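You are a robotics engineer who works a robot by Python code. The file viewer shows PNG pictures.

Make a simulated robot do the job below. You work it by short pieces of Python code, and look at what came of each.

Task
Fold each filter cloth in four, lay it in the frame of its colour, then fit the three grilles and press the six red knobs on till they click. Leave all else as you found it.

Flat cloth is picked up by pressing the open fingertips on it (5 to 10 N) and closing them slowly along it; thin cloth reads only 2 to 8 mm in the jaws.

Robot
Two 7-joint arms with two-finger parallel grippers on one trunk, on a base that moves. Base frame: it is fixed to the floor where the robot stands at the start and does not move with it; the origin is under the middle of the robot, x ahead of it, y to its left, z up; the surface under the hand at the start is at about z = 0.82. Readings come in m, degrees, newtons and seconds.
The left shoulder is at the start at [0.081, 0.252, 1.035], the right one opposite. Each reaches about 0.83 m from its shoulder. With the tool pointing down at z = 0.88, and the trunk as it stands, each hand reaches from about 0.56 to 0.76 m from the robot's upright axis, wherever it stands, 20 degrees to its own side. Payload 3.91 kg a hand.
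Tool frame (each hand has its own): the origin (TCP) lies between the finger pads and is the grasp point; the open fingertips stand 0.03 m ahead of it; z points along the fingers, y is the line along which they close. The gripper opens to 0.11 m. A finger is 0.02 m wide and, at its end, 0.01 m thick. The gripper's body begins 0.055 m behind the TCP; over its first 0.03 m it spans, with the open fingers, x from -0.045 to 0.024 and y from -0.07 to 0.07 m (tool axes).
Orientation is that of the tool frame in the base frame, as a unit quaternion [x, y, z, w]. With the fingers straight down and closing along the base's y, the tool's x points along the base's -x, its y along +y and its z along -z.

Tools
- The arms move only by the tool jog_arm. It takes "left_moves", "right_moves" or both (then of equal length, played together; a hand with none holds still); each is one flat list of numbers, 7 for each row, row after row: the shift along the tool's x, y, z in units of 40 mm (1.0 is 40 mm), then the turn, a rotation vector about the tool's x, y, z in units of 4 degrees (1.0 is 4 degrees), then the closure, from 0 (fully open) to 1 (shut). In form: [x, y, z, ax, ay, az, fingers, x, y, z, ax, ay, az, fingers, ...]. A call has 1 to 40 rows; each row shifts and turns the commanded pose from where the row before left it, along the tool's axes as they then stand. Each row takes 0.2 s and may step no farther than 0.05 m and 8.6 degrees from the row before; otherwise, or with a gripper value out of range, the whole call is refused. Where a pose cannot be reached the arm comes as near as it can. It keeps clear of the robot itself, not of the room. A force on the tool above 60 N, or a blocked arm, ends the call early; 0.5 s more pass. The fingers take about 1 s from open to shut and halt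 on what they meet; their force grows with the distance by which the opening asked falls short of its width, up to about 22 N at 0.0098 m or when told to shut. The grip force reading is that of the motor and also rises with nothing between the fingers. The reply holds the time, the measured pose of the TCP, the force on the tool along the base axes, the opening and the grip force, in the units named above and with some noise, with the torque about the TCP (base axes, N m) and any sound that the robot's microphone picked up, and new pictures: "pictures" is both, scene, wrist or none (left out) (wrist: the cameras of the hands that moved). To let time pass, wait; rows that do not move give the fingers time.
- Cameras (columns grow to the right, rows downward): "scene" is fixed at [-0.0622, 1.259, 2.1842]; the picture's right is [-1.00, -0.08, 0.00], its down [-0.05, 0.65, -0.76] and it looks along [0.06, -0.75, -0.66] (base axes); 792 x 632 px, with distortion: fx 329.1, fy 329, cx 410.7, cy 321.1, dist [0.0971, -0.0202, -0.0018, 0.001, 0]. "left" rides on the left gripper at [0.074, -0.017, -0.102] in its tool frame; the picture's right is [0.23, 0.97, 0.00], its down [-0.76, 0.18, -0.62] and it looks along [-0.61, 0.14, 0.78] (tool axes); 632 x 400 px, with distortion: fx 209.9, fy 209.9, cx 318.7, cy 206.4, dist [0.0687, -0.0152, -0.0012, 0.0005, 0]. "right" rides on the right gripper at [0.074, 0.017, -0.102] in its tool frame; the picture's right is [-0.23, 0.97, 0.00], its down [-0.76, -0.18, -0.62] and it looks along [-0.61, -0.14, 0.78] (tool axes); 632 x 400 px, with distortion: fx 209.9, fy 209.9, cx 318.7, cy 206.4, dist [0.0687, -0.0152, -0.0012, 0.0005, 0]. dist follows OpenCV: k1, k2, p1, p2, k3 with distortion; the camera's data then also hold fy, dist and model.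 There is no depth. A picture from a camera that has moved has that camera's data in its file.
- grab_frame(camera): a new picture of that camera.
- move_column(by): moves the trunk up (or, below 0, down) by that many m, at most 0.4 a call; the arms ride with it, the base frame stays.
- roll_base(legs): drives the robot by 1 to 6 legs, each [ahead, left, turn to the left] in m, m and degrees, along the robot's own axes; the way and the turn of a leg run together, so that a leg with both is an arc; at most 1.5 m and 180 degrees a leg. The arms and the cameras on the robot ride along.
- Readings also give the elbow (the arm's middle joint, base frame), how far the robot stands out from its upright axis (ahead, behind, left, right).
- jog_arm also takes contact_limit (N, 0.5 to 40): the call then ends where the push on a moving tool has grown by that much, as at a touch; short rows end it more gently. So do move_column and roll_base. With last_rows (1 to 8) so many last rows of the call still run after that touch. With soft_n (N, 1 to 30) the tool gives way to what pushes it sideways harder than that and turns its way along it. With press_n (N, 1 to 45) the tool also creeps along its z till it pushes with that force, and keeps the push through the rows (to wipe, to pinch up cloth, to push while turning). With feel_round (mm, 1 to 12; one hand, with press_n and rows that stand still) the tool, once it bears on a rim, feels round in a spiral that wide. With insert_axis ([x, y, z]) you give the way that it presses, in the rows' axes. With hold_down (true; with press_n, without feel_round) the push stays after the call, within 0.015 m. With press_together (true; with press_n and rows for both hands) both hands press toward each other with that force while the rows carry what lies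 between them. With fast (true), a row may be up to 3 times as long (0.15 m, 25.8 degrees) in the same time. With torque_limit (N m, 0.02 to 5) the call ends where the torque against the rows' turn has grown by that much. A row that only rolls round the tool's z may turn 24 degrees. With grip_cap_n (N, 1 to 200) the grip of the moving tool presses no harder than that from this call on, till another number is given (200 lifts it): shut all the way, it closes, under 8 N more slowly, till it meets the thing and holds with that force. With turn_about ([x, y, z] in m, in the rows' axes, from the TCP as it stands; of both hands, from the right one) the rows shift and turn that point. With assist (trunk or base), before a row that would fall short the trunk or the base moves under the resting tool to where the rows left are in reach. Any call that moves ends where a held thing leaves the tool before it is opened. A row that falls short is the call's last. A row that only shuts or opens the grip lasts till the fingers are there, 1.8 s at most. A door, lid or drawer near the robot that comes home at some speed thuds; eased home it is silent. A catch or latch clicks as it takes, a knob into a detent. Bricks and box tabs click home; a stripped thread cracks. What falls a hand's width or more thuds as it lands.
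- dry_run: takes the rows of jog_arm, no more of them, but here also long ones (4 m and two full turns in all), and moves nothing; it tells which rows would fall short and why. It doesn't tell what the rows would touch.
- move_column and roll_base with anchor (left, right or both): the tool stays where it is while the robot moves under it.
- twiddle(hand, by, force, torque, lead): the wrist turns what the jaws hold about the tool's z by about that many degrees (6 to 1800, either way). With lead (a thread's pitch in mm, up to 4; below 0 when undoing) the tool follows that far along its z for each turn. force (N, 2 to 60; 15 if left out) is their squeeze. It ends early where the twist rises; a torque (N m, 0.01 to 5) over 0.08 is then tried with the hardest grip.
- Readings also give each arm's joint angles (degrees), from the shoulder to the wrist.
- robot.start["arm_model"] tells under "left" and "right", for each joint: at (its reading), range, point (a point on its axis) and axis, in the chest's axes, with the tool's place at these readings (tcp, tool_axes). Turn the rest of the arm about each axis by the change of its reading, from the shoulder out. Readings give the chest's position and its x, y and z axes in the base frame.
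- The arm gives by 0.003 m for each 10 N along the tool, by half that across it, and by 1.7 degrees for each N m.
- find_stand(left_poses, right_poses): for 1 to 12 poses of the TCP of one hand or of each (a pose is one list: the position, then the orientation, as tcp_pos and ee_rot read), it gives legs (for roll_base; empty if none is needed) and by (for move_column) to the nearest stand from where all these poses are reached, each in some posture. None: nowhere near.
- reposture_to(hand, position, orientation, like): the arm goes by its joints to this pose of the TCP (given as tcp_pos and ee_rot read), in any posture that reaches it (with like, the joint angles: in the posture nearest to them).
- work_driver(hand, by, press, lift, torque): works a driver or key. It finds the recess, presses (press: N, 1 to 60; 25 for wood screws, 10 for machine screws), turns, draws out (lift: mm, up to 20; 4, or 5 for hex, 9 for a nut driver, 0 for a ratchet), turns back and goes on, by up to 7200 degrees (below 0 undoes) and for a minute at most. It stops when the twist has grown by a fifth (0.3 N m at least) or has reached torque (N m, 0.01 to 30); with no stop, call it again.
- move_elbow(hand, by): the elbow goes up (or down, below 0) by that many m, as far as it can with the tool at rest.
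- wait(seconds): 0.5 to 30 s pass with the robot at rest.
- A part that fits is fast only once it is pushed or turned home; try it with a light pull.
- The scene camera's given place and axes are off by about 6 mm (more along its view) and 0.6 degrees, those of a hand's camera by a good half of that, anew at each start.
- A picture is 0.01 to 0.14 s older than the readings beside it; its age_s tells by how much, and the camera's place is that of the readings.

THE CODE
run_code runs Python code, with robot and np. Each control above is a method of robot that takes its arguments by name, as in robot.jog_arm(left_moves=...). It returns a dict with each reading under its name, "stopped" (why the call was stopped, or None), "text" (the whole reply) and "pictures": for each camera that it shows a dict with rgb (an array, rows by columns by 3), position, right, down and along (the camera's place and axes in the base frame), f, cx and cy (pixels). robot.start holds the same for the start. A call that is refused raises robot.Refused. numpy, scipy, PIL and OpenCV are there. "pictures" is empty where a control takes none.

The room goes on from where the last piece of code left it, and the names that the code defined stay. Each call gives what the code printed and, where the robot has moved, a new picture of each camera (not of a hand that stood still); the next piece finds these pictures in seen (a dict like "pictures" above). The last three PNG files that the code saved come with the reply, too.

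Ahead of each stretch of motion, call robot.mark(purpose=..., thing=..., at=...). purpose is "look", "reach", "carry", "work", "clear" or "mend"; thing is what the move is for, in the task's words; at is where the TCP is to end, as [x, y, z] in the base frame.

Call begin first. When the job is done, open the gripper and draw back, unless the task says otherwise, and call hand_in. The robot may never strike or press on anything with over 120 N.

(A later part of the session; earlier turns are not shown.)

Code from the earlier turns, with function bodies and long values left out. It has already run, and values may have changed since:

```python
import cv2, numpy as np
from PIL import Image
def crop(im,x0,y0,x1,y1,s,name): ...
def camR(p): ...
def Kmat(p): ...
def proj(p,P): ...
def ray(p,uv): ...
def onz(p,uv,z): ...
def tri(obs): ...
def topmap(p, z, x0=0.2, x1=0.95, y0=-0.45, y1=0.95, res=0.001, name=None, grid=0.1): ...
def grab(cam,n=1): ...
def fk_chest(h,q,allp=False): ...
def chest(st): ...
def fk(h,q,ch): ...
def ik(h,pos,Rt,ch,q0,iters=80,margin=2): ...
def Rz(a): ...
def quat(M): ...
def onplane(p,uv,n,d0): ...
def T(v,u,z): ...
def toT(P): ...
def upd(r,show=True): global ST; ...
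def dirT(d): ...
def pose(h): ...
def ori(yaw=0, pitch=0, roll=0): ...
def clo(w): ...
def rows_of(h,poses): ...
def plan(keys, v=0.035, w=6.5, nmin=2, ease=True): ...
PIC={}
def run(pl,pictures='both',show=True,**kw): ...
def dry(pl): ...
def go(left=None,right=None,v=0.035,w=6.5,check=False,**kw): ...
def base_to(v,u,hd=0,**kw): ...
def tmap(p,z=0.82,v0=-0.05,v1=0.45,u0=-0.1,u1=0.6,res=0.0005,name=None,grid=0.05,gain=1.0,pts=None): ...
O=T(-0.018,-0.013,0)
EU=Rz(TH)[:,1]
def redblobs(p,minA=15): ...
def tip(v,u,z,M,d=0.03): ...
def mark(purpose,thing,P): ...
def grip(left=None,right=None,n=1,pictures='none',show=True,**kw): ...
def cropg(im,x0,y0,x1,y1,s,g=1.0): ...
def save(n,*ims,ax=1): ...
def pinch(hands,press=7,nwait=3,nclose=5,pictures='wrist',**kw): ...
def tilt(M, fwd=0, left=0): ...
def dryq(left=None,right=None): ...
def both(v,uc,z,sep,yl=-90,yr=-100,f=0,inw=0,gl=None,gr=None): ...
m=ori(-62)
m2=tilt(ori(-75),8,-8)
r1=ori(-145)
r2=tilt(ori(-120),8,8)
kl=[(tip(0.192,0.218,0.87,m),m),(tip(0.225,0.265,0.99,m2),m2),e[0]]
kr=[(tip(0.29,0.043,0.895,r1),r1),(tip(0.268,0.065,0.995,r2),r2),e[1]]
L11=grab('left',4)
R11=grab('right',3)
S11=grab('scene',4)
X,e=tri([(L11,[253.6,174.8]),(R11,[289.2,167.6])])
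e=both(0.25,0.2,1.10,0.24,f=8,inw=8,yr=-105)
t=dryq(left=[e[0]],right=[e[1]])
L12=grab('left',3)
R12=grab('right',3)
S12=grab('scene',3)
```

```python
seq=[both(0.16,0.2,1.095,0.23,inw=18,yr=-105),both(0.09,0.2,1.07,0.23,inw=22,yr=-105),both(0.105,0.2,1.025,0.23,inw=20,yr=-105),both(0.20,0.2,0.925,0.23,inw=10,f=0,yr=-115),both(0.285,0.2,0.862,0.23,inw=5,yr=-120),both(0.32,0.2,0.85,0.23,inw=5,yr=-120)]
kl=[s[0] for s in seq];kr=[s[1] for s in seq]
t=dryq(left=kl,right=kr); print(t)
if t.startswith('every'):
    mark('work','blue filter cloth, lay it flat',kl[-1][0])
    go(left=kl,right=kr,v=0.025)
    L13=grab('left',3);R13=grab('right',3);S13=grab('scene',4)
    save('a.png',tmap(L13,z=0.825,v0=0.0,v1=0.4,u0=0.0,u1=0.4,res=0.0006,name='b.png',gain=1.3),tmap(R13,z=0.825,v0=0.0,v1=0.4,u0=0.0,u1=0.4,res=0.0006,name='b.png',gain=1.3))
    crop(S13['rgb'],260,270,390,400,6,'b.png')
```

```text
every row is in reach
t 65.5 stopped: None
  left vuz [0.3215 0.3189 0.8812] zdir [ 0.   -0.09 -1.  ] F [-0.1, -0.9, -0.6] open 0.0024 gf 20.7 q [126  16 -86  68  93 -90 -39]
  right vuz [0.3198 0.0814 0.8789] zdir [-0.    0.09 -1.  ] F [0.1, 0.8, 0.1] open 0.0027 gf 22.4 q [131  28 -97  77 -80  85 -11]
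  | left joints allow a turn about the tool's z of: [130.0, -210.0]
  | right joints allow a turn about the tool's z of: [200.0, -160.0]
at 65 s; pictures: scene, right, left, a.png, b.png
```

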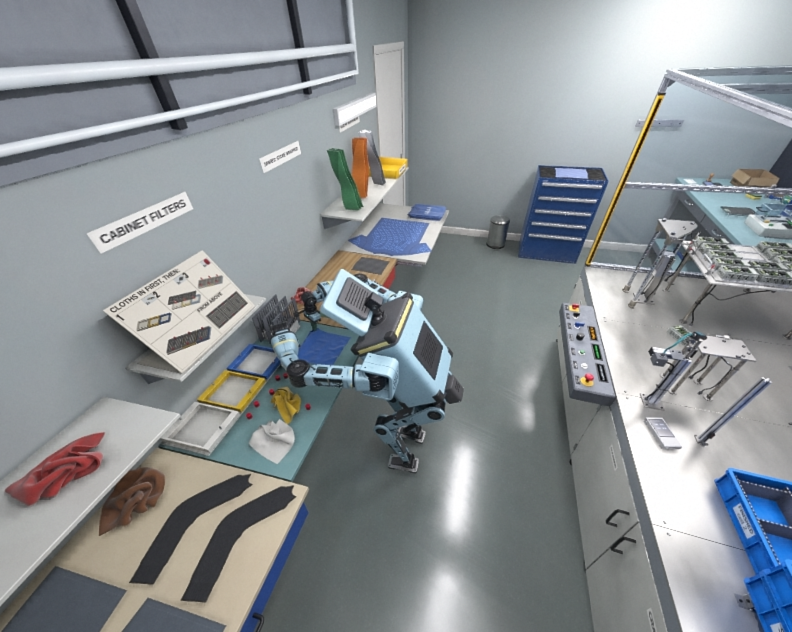

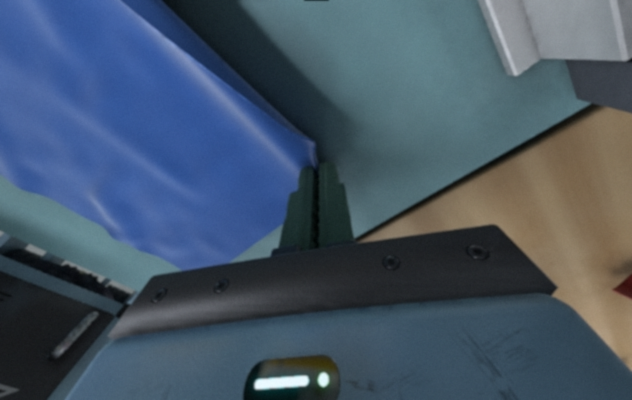

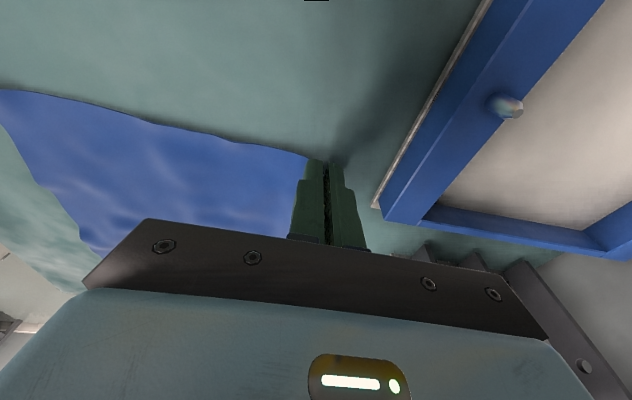

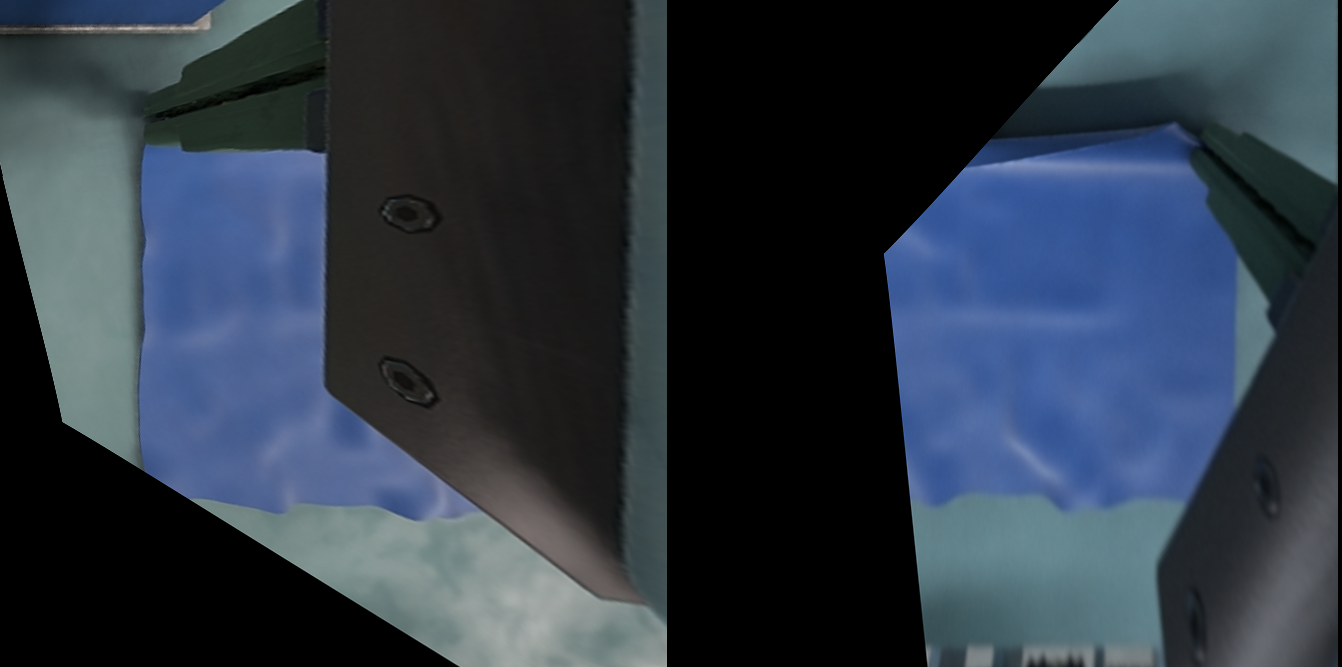

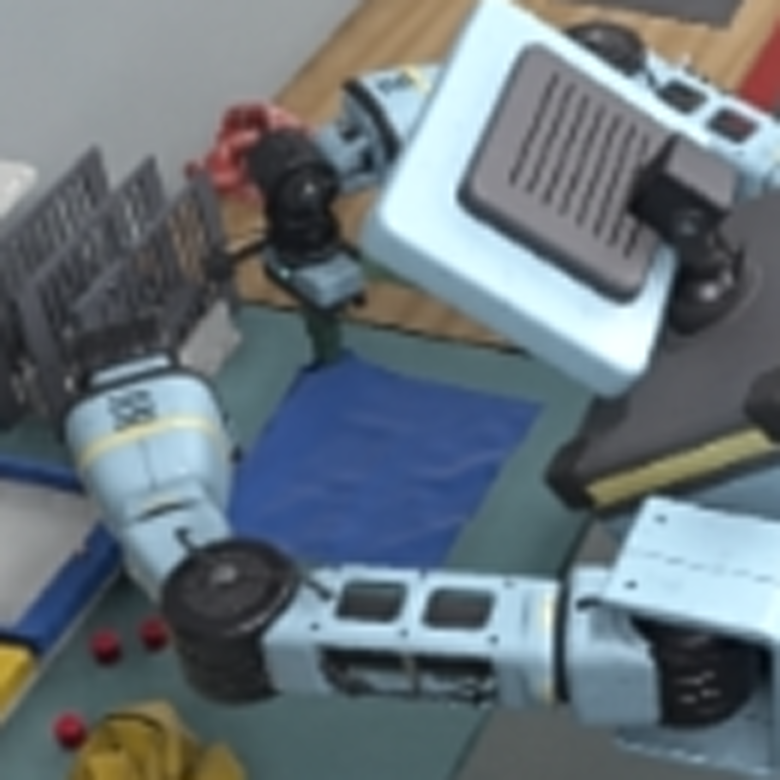

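```python
seq=[both(0.295,0.2,0.895,0.229,inw=5,yr=-110),both(0.235,0.2,0.925,0.229,inw=5,yr=-95),both(0.16,0.2,0.895,0.229,inw=5,yr=-80)]
kl=[s[0] for s in seq];kr=[s[1] for s in seq]
mark('work','blue filter cloth, first fold',T(0.125,0.315,0.865))
go(left=kl,right=kr,v=0.022)
L14=grab('left',3);R14=grab('right',3)
def two(pl,pr,name='a.png',z=0.825,v0=0.0,v1=0.35,u0=0.0,u1=0.4,res=0.0005,gain=1.3,grid=0.02,**kw):
    save(name,*[tmap(p,z=z,v0=v0,v1=v1,u0=u0,u1=u1,res=res,name=name,gain=gain,grid=grid,**kw) for p in (pl,pr)])
two(L14,R14)
```

```text
t 68.1 stopped: None
  left vuz [0.159  0.3165 0.9234] zdir [ 0.   -0.08 -1.  ] F [-0.1, -0.5, -0.5] open 0.0024 gf 20.8 q [130  30 -83 110  99 -92  -9]
  right vuz [0.1599 0.0826 0.9248] zdir [ 0.01  0.09 -1.  ] F [0.5, -0.1, -0.1] open 0.0027 gf 21.9 q [137  43 -92 116 -77  87 -26]
  | left joints allow a turn about the tool's z of: [160.0, -180.0]
  | right joints allow a turn about the tool's z of: [210.0, -150.0]
at 68 s; pictures: scene, right, left, a.png
```

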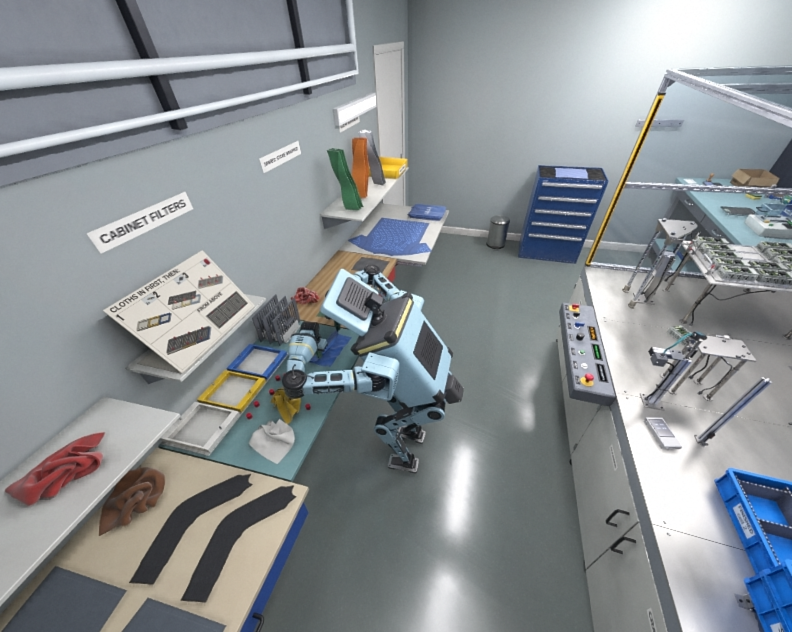

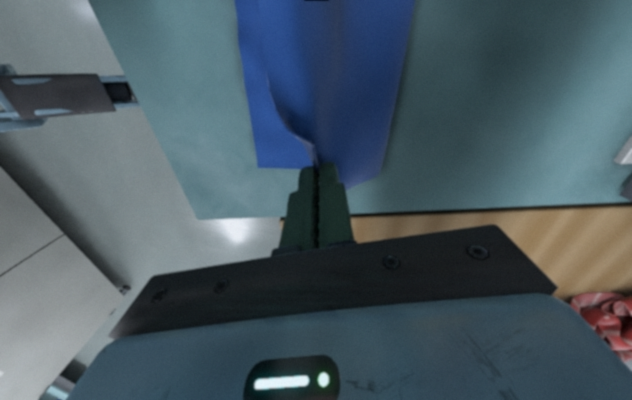

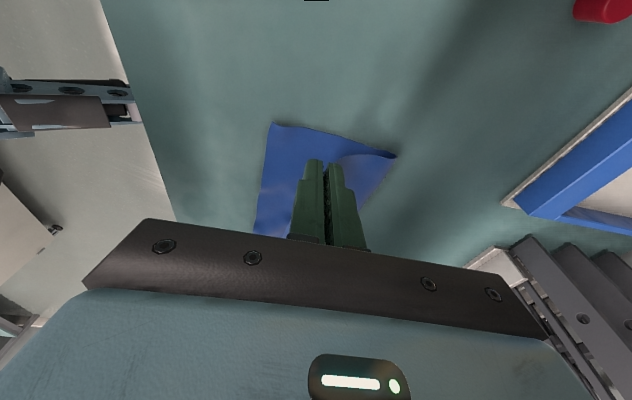

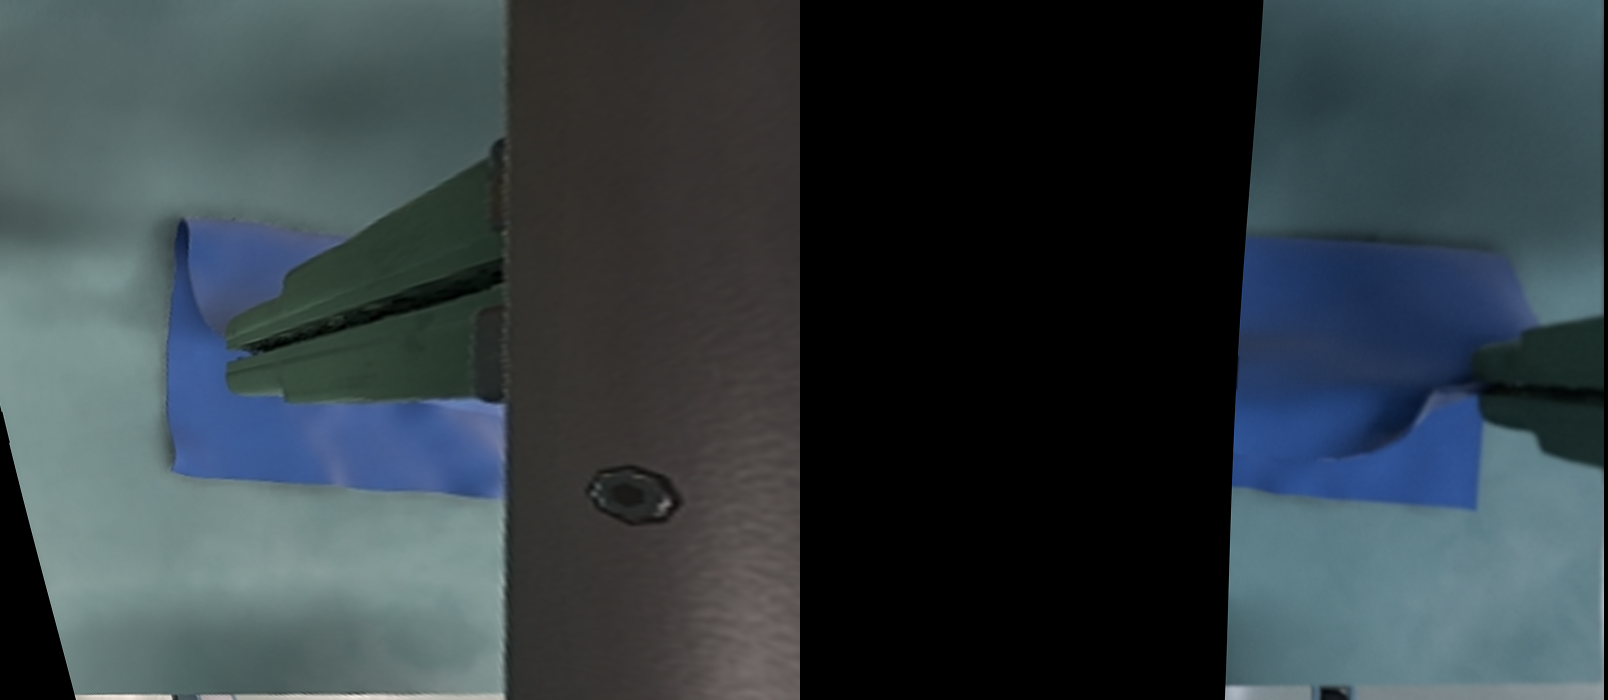

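```python
_tm=tmap
def tm(p,**kw):
    kw.pop('name',None); _tm(p,name='/tmp/_t.png',**kw); return np.array(Image.open('/tmp/_t.png'))
def two(pl,pr,name='a.png',z=0.825,v0=0.0,v1=0.35,u0=0.0,u1=0.4,res=0.0005,gain=1.3,grid=0.02,**kw):
    save(name,*[tm(p,z=z,v0=v0,v1=v1,u0=u0,u1=u1,res=res,gain=gain,grid=grid,**kw) for p in (pl,pr)])
Ml=tilt(ori(-90),0,-5); Mr=tilt(ori(-70),0,5)
go(left=[(tip(0.141,0.314,0.86,Ml),Ml),(tip(0.137,0.313,0.836,Ml),Ml)],right=[(tip(0.128,0.085,0.86,Mr),Mr),(tip(0.121,0.086,0.836,Mr),Mr)],v=0.018)
L15=grab('left',3);R15=grab('right',3)
two(L15,R15,v0=0.05,v1=0.3)
```

```text
t 69.9 stopped: None
  left vuz [0.1376 0.3156 0.8661] zdir [-0.   -0.09 -1.  ] F [0.0, 0.0, -0.4] open 0.0024 gf 21.2 q [124  31 -86 116  92 -88  -6]
  right vuz [0.1203 0.0837 0.8662] zdir [-0.01  0.09 -1.  ] F [0.1, -0.3, 0.3] open 0.0027 gf 21.7 q [133  45 -96 126 -84  82 -29]
  | left joints allow a turn about the tool's z of: [160.0, -180.0]
  | right joints allow a turn about the tool's z of: [200.0, -140.0]
at 70 s; pictures: scene, right, left, _t.png, a.png
```

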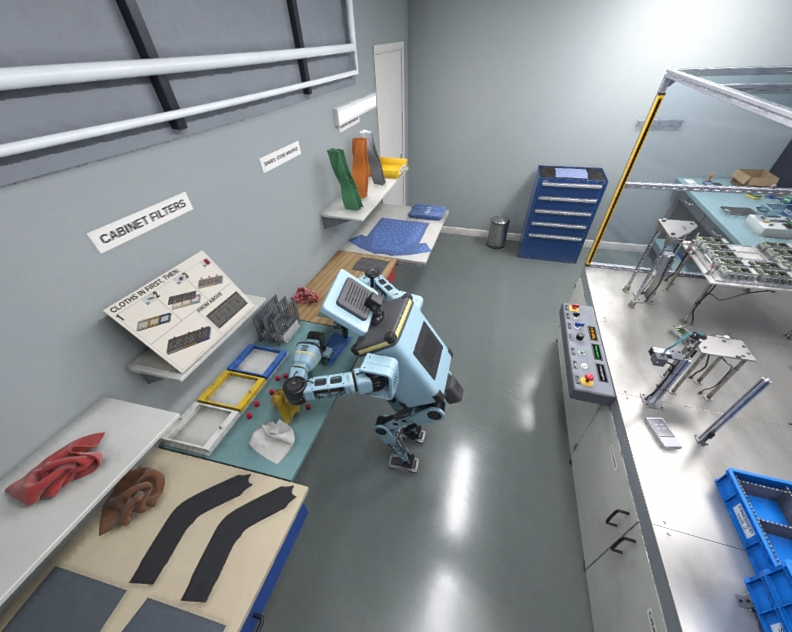

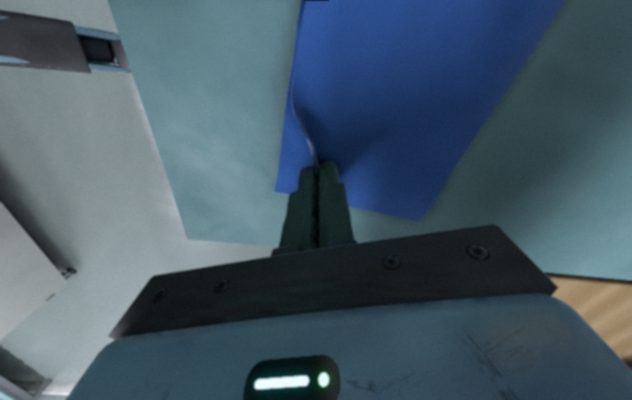

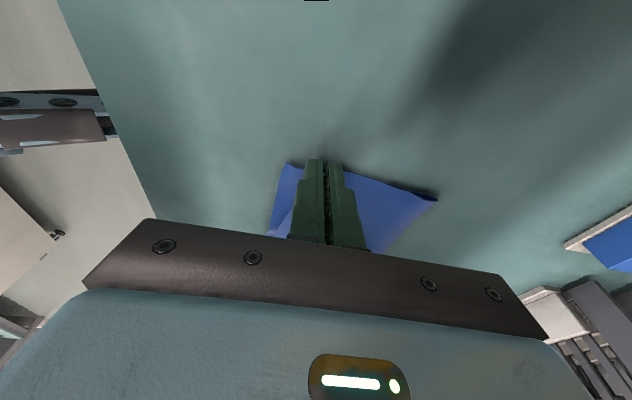

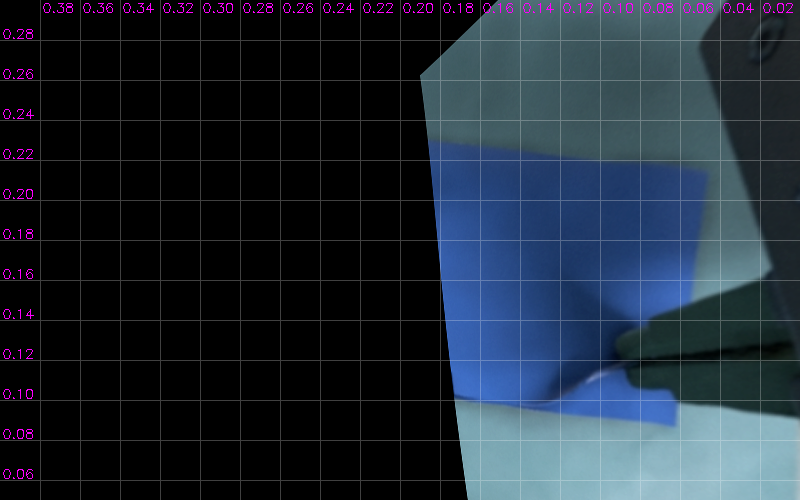

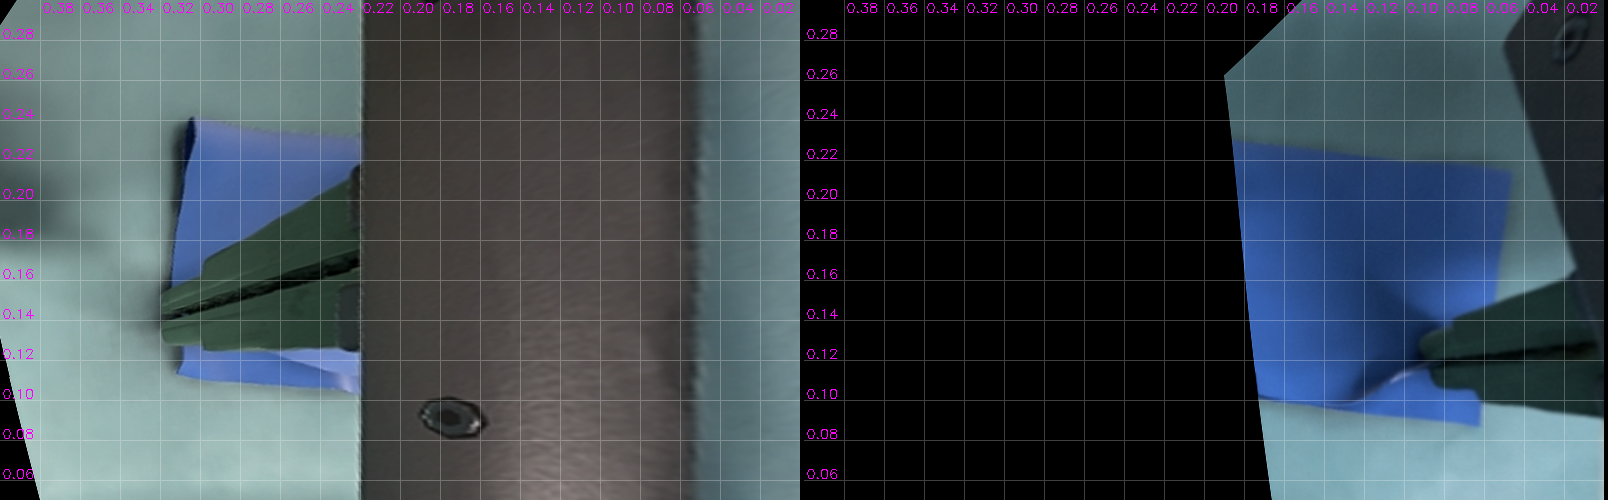

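```python
def tm(p,z=0.825,v0=0.0,v1=0.35,u0=0.0,u1=0.4,res=0.0005,gain=1.3,grid=0.02,pts=None):
    o=np.clip(_tm(p,z=z,v0=v0,v1=v1,u0=u0,u1=u1,res=res,grid=grid,gain=gain,pts=pts),0,255).astype(np.uint8); return o
mark('clear','blue filter cloth',T(0.13,0.315,0.9))
grip(left=clo(0.03),right=clo(0.03),n=2,show=False)
M2=ori(-5); Mrr=tilt(ori(20),0,15)
kl=[(tip(0.134,0.316,0.875,Ml),Ml),(tip(0.155,0.31,0.905,ori(-45)),ori(-45)),(tip(0.175,0.30,0.895,M2),M2,clo(0.04))]
kr=[(tip(0.117,0.083,0.875,Mr),Mr),(tip(0.11,0.02,0.95,tilt(ori(-25),0,10)),tilt(ori(-25),0,10)),(tip(0.10,-0.06,1.0,Mrr),Mrr,clo(0.06))]
mark('reach','blue filter cloth, end for the second fold',tip(0.175,0.30,0.826,M2))
go(left=kl,right=kr,v=0.03,w=7.5)
L16=grab('left',3);R16=grab('right',3)
two(L16,R16,v0=0.03,v1=0.3)
```

```text
t 74.4 stopped: None
  left vuz [0.1752 0.2997 0.9248] zdir [ 0.  0. -1.] F [-0.1, 0.2, -0.1] open 0.0394 gf 0.1 q [134  24 -90 104 100 -92  74]
  right vuz [ 0.1003 -0.0677  1.0293] zdir [ 0.01  0.26 -0.97] F [0.0, 0.0, 0.3] open 0.0585 gf 0.1 q [ 137   72  -72  121  -61  101 -143]
  | left joints allow a turn about the tool's z of: [240.0, -100.0]
  | right joints allow a turn about the tool's z of: [320.0, -30.0]
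at 74 s; pictures: scene, right, left, a.png
```

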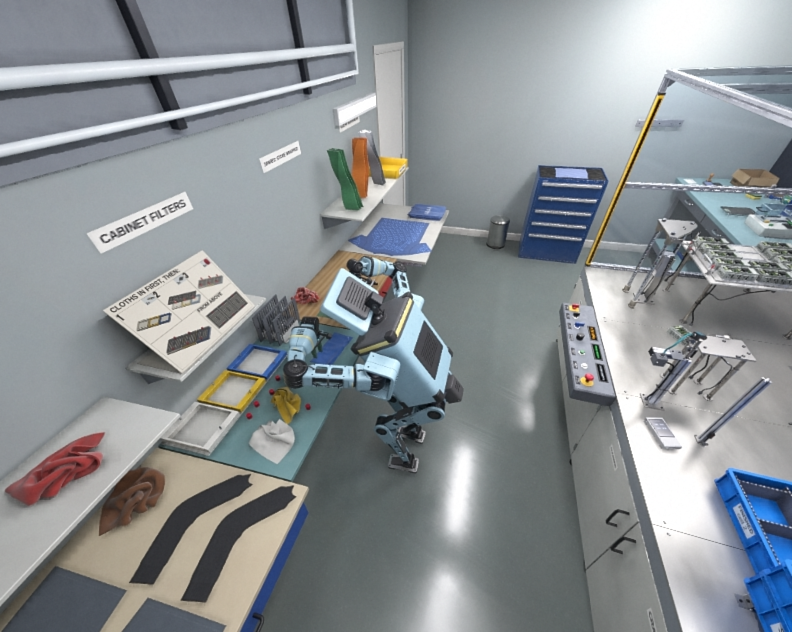

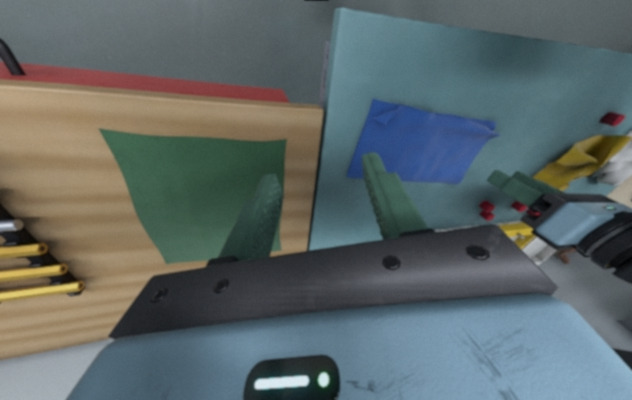

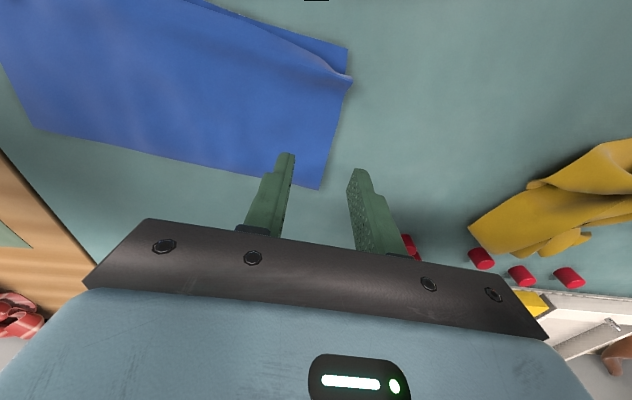

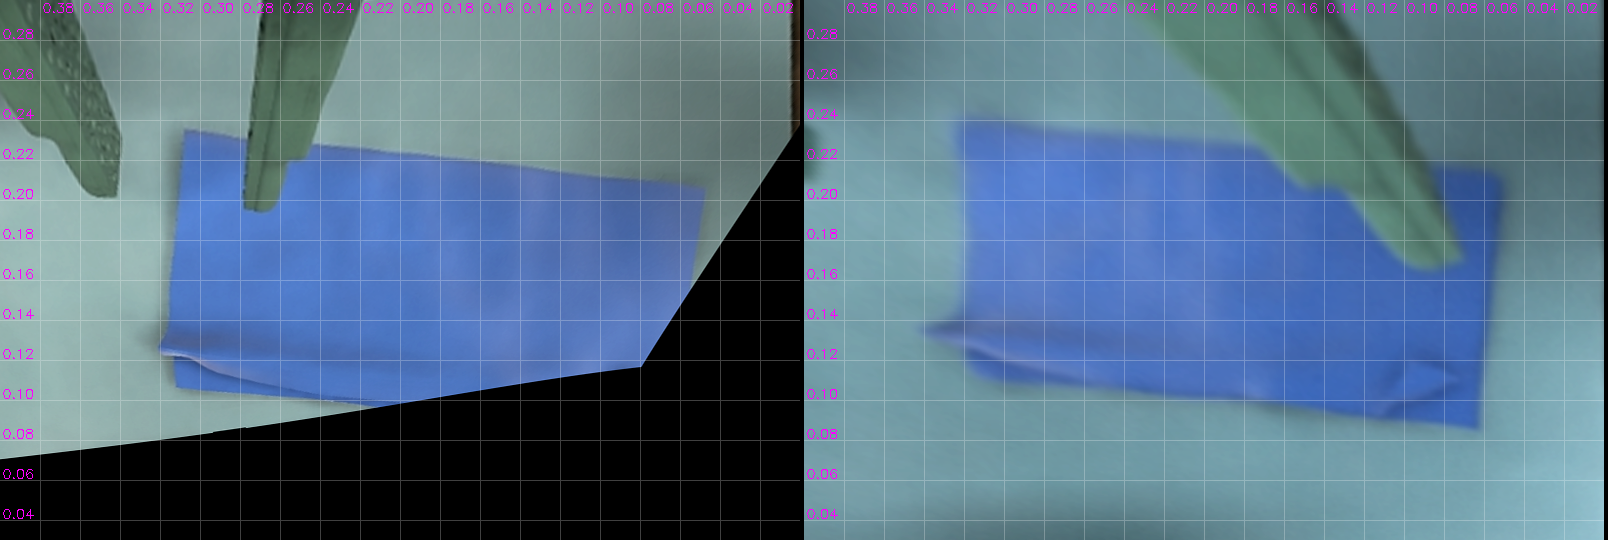

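```python
L17=grab('left',4);R17=grab('right',5)
save('a.png',np.rot90(cropg(L17['rgb'],250,10,380,120,7,1.5),2))
save('b.png',np.rot90(cropg(R17['rgb'],340,80,510,200,8,1.5),2))
```

```text
at 74 s; pictures: a.png, b.png
```

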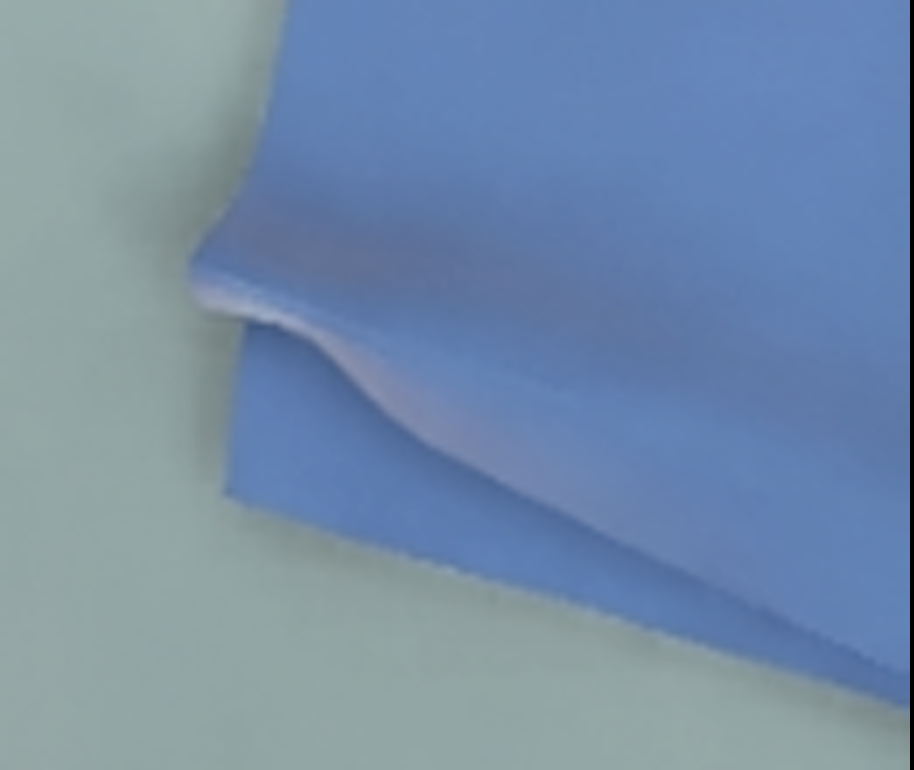

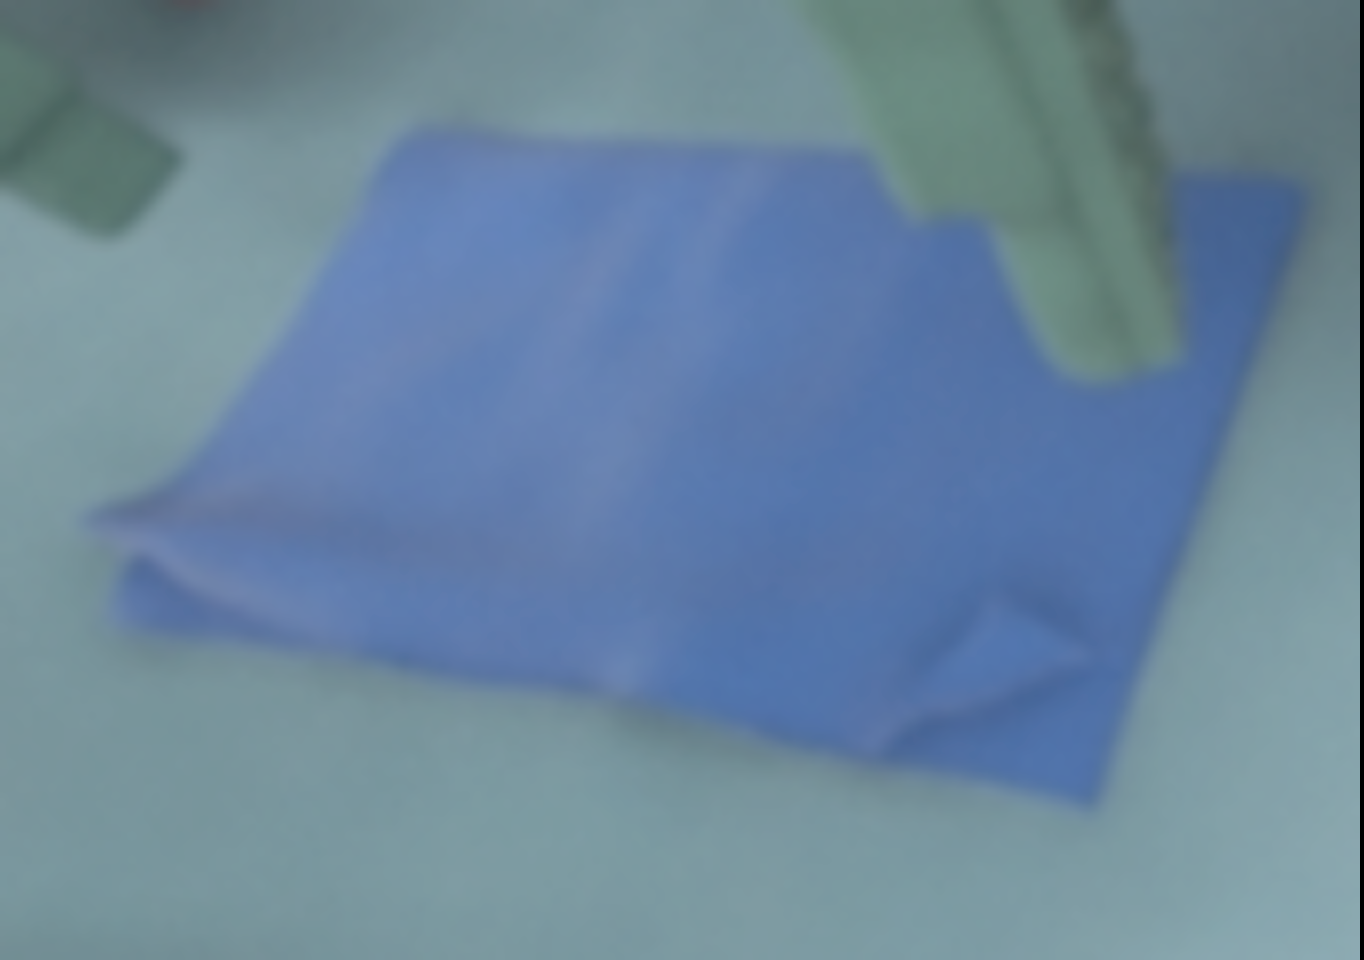

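```python
Ms=ori(22); M2=ori(-4)
kr=[(tip(0.135,0.06,0.90,Ms),Ms,0.9),(tip(0.146,0.099,0.85,Ms),Ms,1.0),(tip(0.143,0.099,0.8285,Ms),Ms,1.0)]
kl=[(tip(0.173,0.297,0.87,M2),M2,clo(0.03)),(tip(0.171,0.2935,0.845,M2),M2,clo(0.027)),(tip(0.171,0.293,0.829,M2),M2,clo(0.027))]
mark('work','blue filter cloth, smooth its corner',tip(0.065,0.064,0.827,Ms))
go(left=kl,right=kr,v=0.03)
save('a.png',np.rot90(cropg(PIC['right']['rgb'],200,40,440,220,4,1.5),2))
```

```text
t 76.9 stopped: None
  left vuz [0.1712 0.293  0.8594] zdir [ 0.  0. -1.] F [0.3, 0.0, -0.2] open 0.0262 gf 0.1 q [128  23 -93 105  93 -88  77]
  right vuz [0.1419 0.0991 0.8578] zdir [-0.01  0.   -1.  ] F [-0.2, 0.0, 0.3] open 0.0 gf 15.9 q [ 124   39  -89  119  -88   91 -120]
  | left joints allow a turn about the tool's z of: [240.0, -90.0]
  | right joints allow a turn about the tool's z of: [290.0, -50.0]
at 77 s; pictures: scene, right, left, a.png
```

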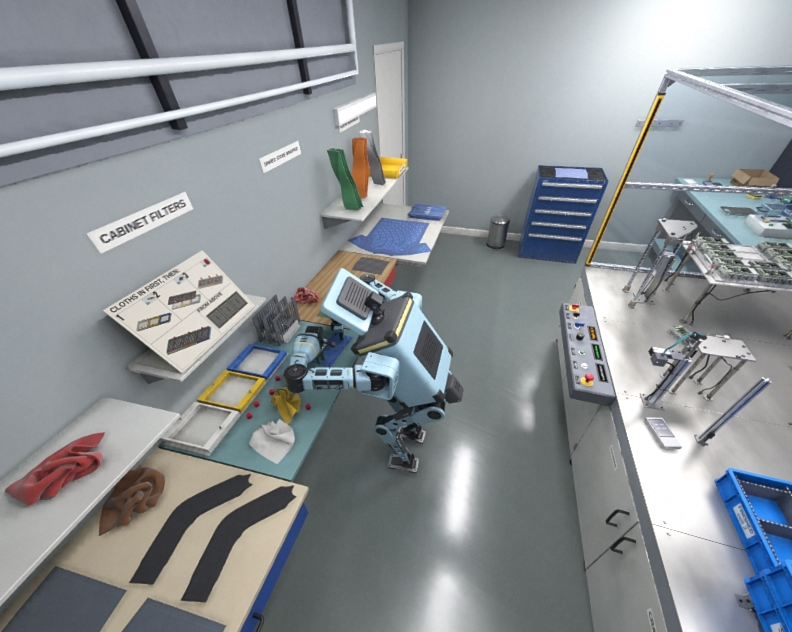

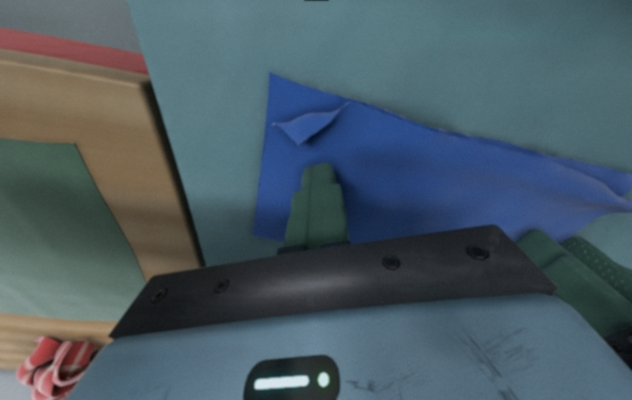

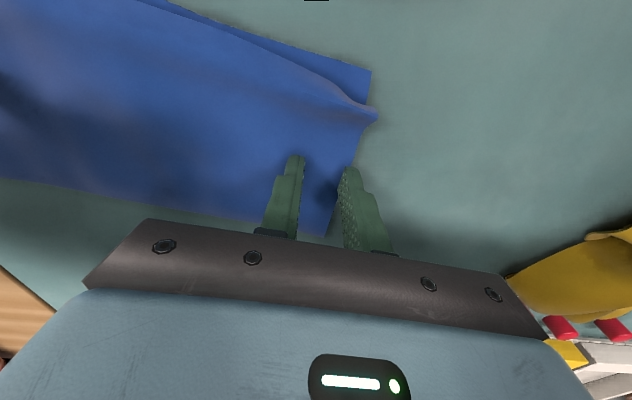

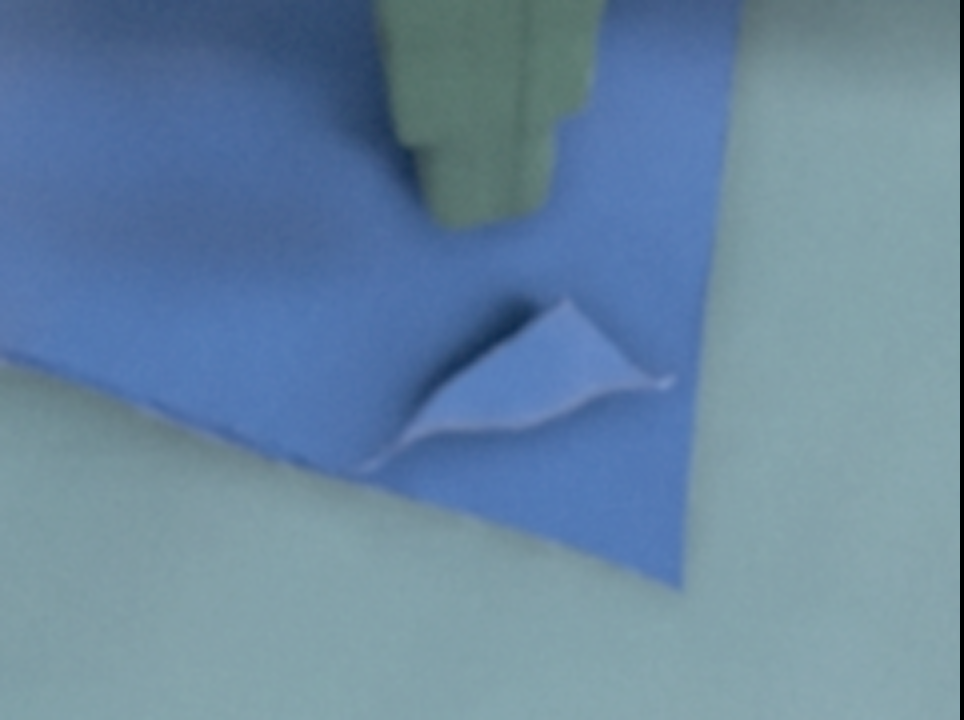

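```python
mark('reach','blue filter cloth, end for the second fold',tip(0.171,0.293,0.826,M2))
pinch(['left'],press=7,nclose=4)
mark('work','blue filter cloth, smooth its corner',tip(0.068,0.06,0.827,Ms))
go(right=[(tip(0.125,0.086,0.8272,Ms),Ms),(tip(0.075,0.064,0.8272,Ms),Ms),(tip(0.062,0.055,0.845,Ms),Ms),(tip(0.07,0.0,0.93,Ms),Ms,0.9)],v=[0.012,0.012,0.02,0.035])
R18=grab('right',3);L18=grab('left',2)
two(L18,R18,v0=0.03,v1=0.3)
```

```text
t 84.1 stopped: None
  left vuz [0.1714 0.2935 0.8559] zdir [ 0.  0. -1.] F [-0.3, 1.2, 6.5] open 0.0082 gf 2.3 q [127  23 -93 105  93 -88  77]
  right vuz [0.1416 0.0991 0.8582] zdir [-0.01  0.   -1.  ] F [-0.2, 0.0, 0.1] open 0.0 gf 15.7 q [ 124   39  -89  119  -88   91 -120]
  | left joints allow a turn about the tool's z of: [240.0, -90.0]
t 87.0 stopped: None
  left vuz [0.1714 0.2935 0.8559] zdir [-0.  0. -1.] F [0.0, 1.3, 6.7] open 0.0082 gf 2.0 q [128  23 -93 105  93 -88  77]
  right vuz [ 0.069  -0.0001  0.9597] zdir [ 0.  0. -1.] F [-0.3, 0.0, 0.1] open 0.0102 gf 0.0 q [ 136   60  -80  135  -71  100 -124]
  | right joints allow a turn about the tool's z of: [300.0, -50.0]
at 87 s; pictures: scene, right, left, a.png
```

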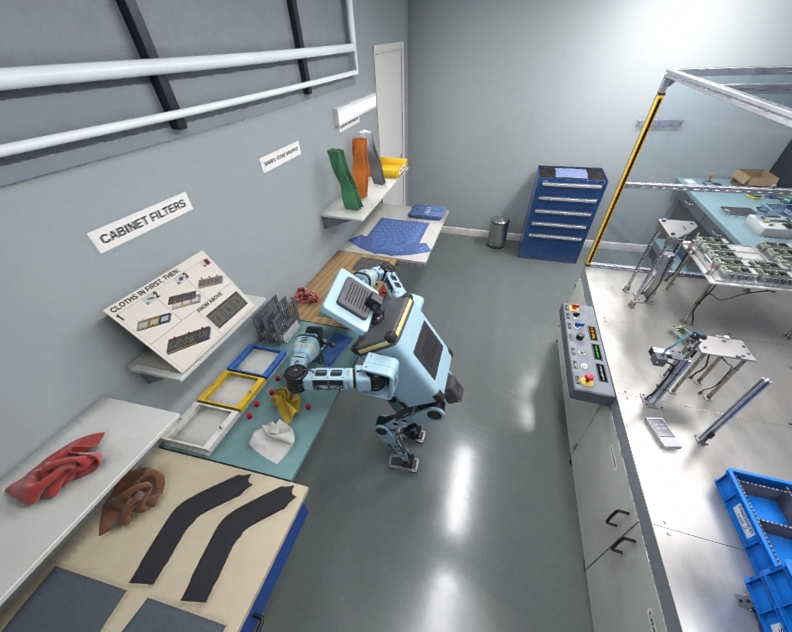

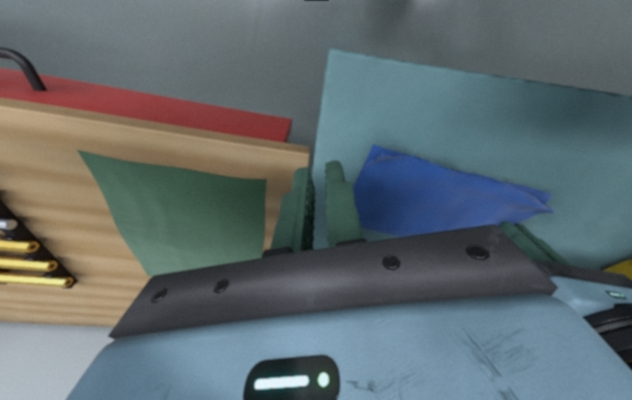

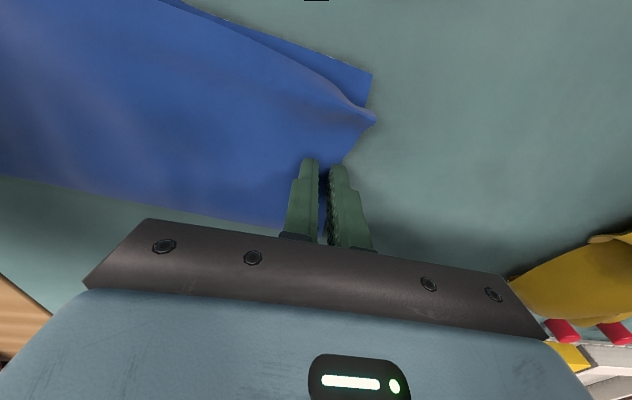

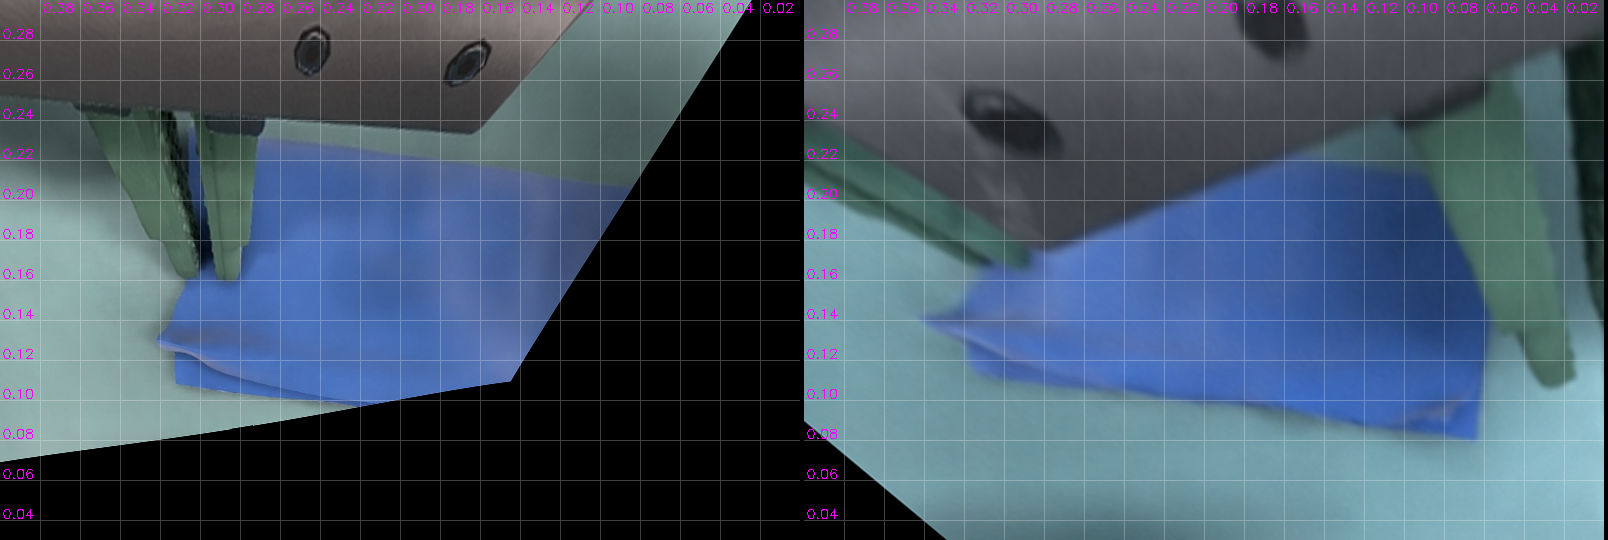

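```python
r=grip(left=1.0,n=1,pictures='wrist'); print(r['text'])
save('a.png',np.rot90(cropg(R18['rgb'],340,120,460,220,7,1.5),2),np.rot90(cropg(PIC['left']['rgb'],260,100,400,240,5,1.8),2))
```

```text
t 87.3 stopped: None
  left vuz [0.1714 0.2935 0.8559] zdir [-0.  0. -1.] F [0.0, 1.3, 6.4] open 0.0082 gf 2.1 q [128  23 -93 105  93 -88  77]
  right vuz [ 0.0695 -0.0001  0.9599] zdir [ 0.  0. -1.] F [-0.2, -0.2, 0.2] open 0.0102 gf 0.2 q [ 136   59  -80  135  -71  100 -123]
  | left joints allow a turn about the tool's z of: [240.0, -90.0]
t: 87.3
left_tcp_pos: [0.5123, 0.0556, 0.8559]
left_ee_rot: [0.131, 0.991, 0.002, 0.0]
left_force: [0.0, 1.3, 6.4]
left_mean force: [0.08, 1.21, 6.56]
left_ft_torque: [0.05, 0.03, -0.02]
left_opening: 0.0082
left_grasp_force: 2.1
left_joint angles: [127.5, 23.0, -93.2, 105.2, 92.9, -87.6, 76.7]
left_elbow: [0.4921, 0.3631, 1.0579]
right_tcp_pos: [0.3563, -0.2131, 0.9599]
right_ee_rot: [-0.097, 0.995, 0.0, 0.002]
right_force: [-0.2, -0.2, 0.2]
right_mean force: [-0.14, -0.12, 0.22]
right_ft_torque: [0.04, -0.01, 0.0]
right_opening: 0.0102
right_grasp_force: 0.2
right_joint angles: [136.2, 59.4, -79.8, 134.6, -70.6, 100.1, -123.4]
right_elbow: [0.216, -0.48, 1.086]
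left joints allow a turn about the tool's z of: [240.0, -90.0]
trunk travel left (down, up): [-0.3, 0.214]
robot x, y, heading: [0.0354, 0.0815, -10.1]
stands out: [0.52, 0.32, 0.41, 0.59]
chest position: [0.1022, 0.0706, 1.0494]
chest axes: [[0.8205, -0.1423, -0.5537], [0.1709, 0.9853, 0.0], [0.5455, -0.0946, 0.8327]]
at 87 s; pictures: scene, a.png
```

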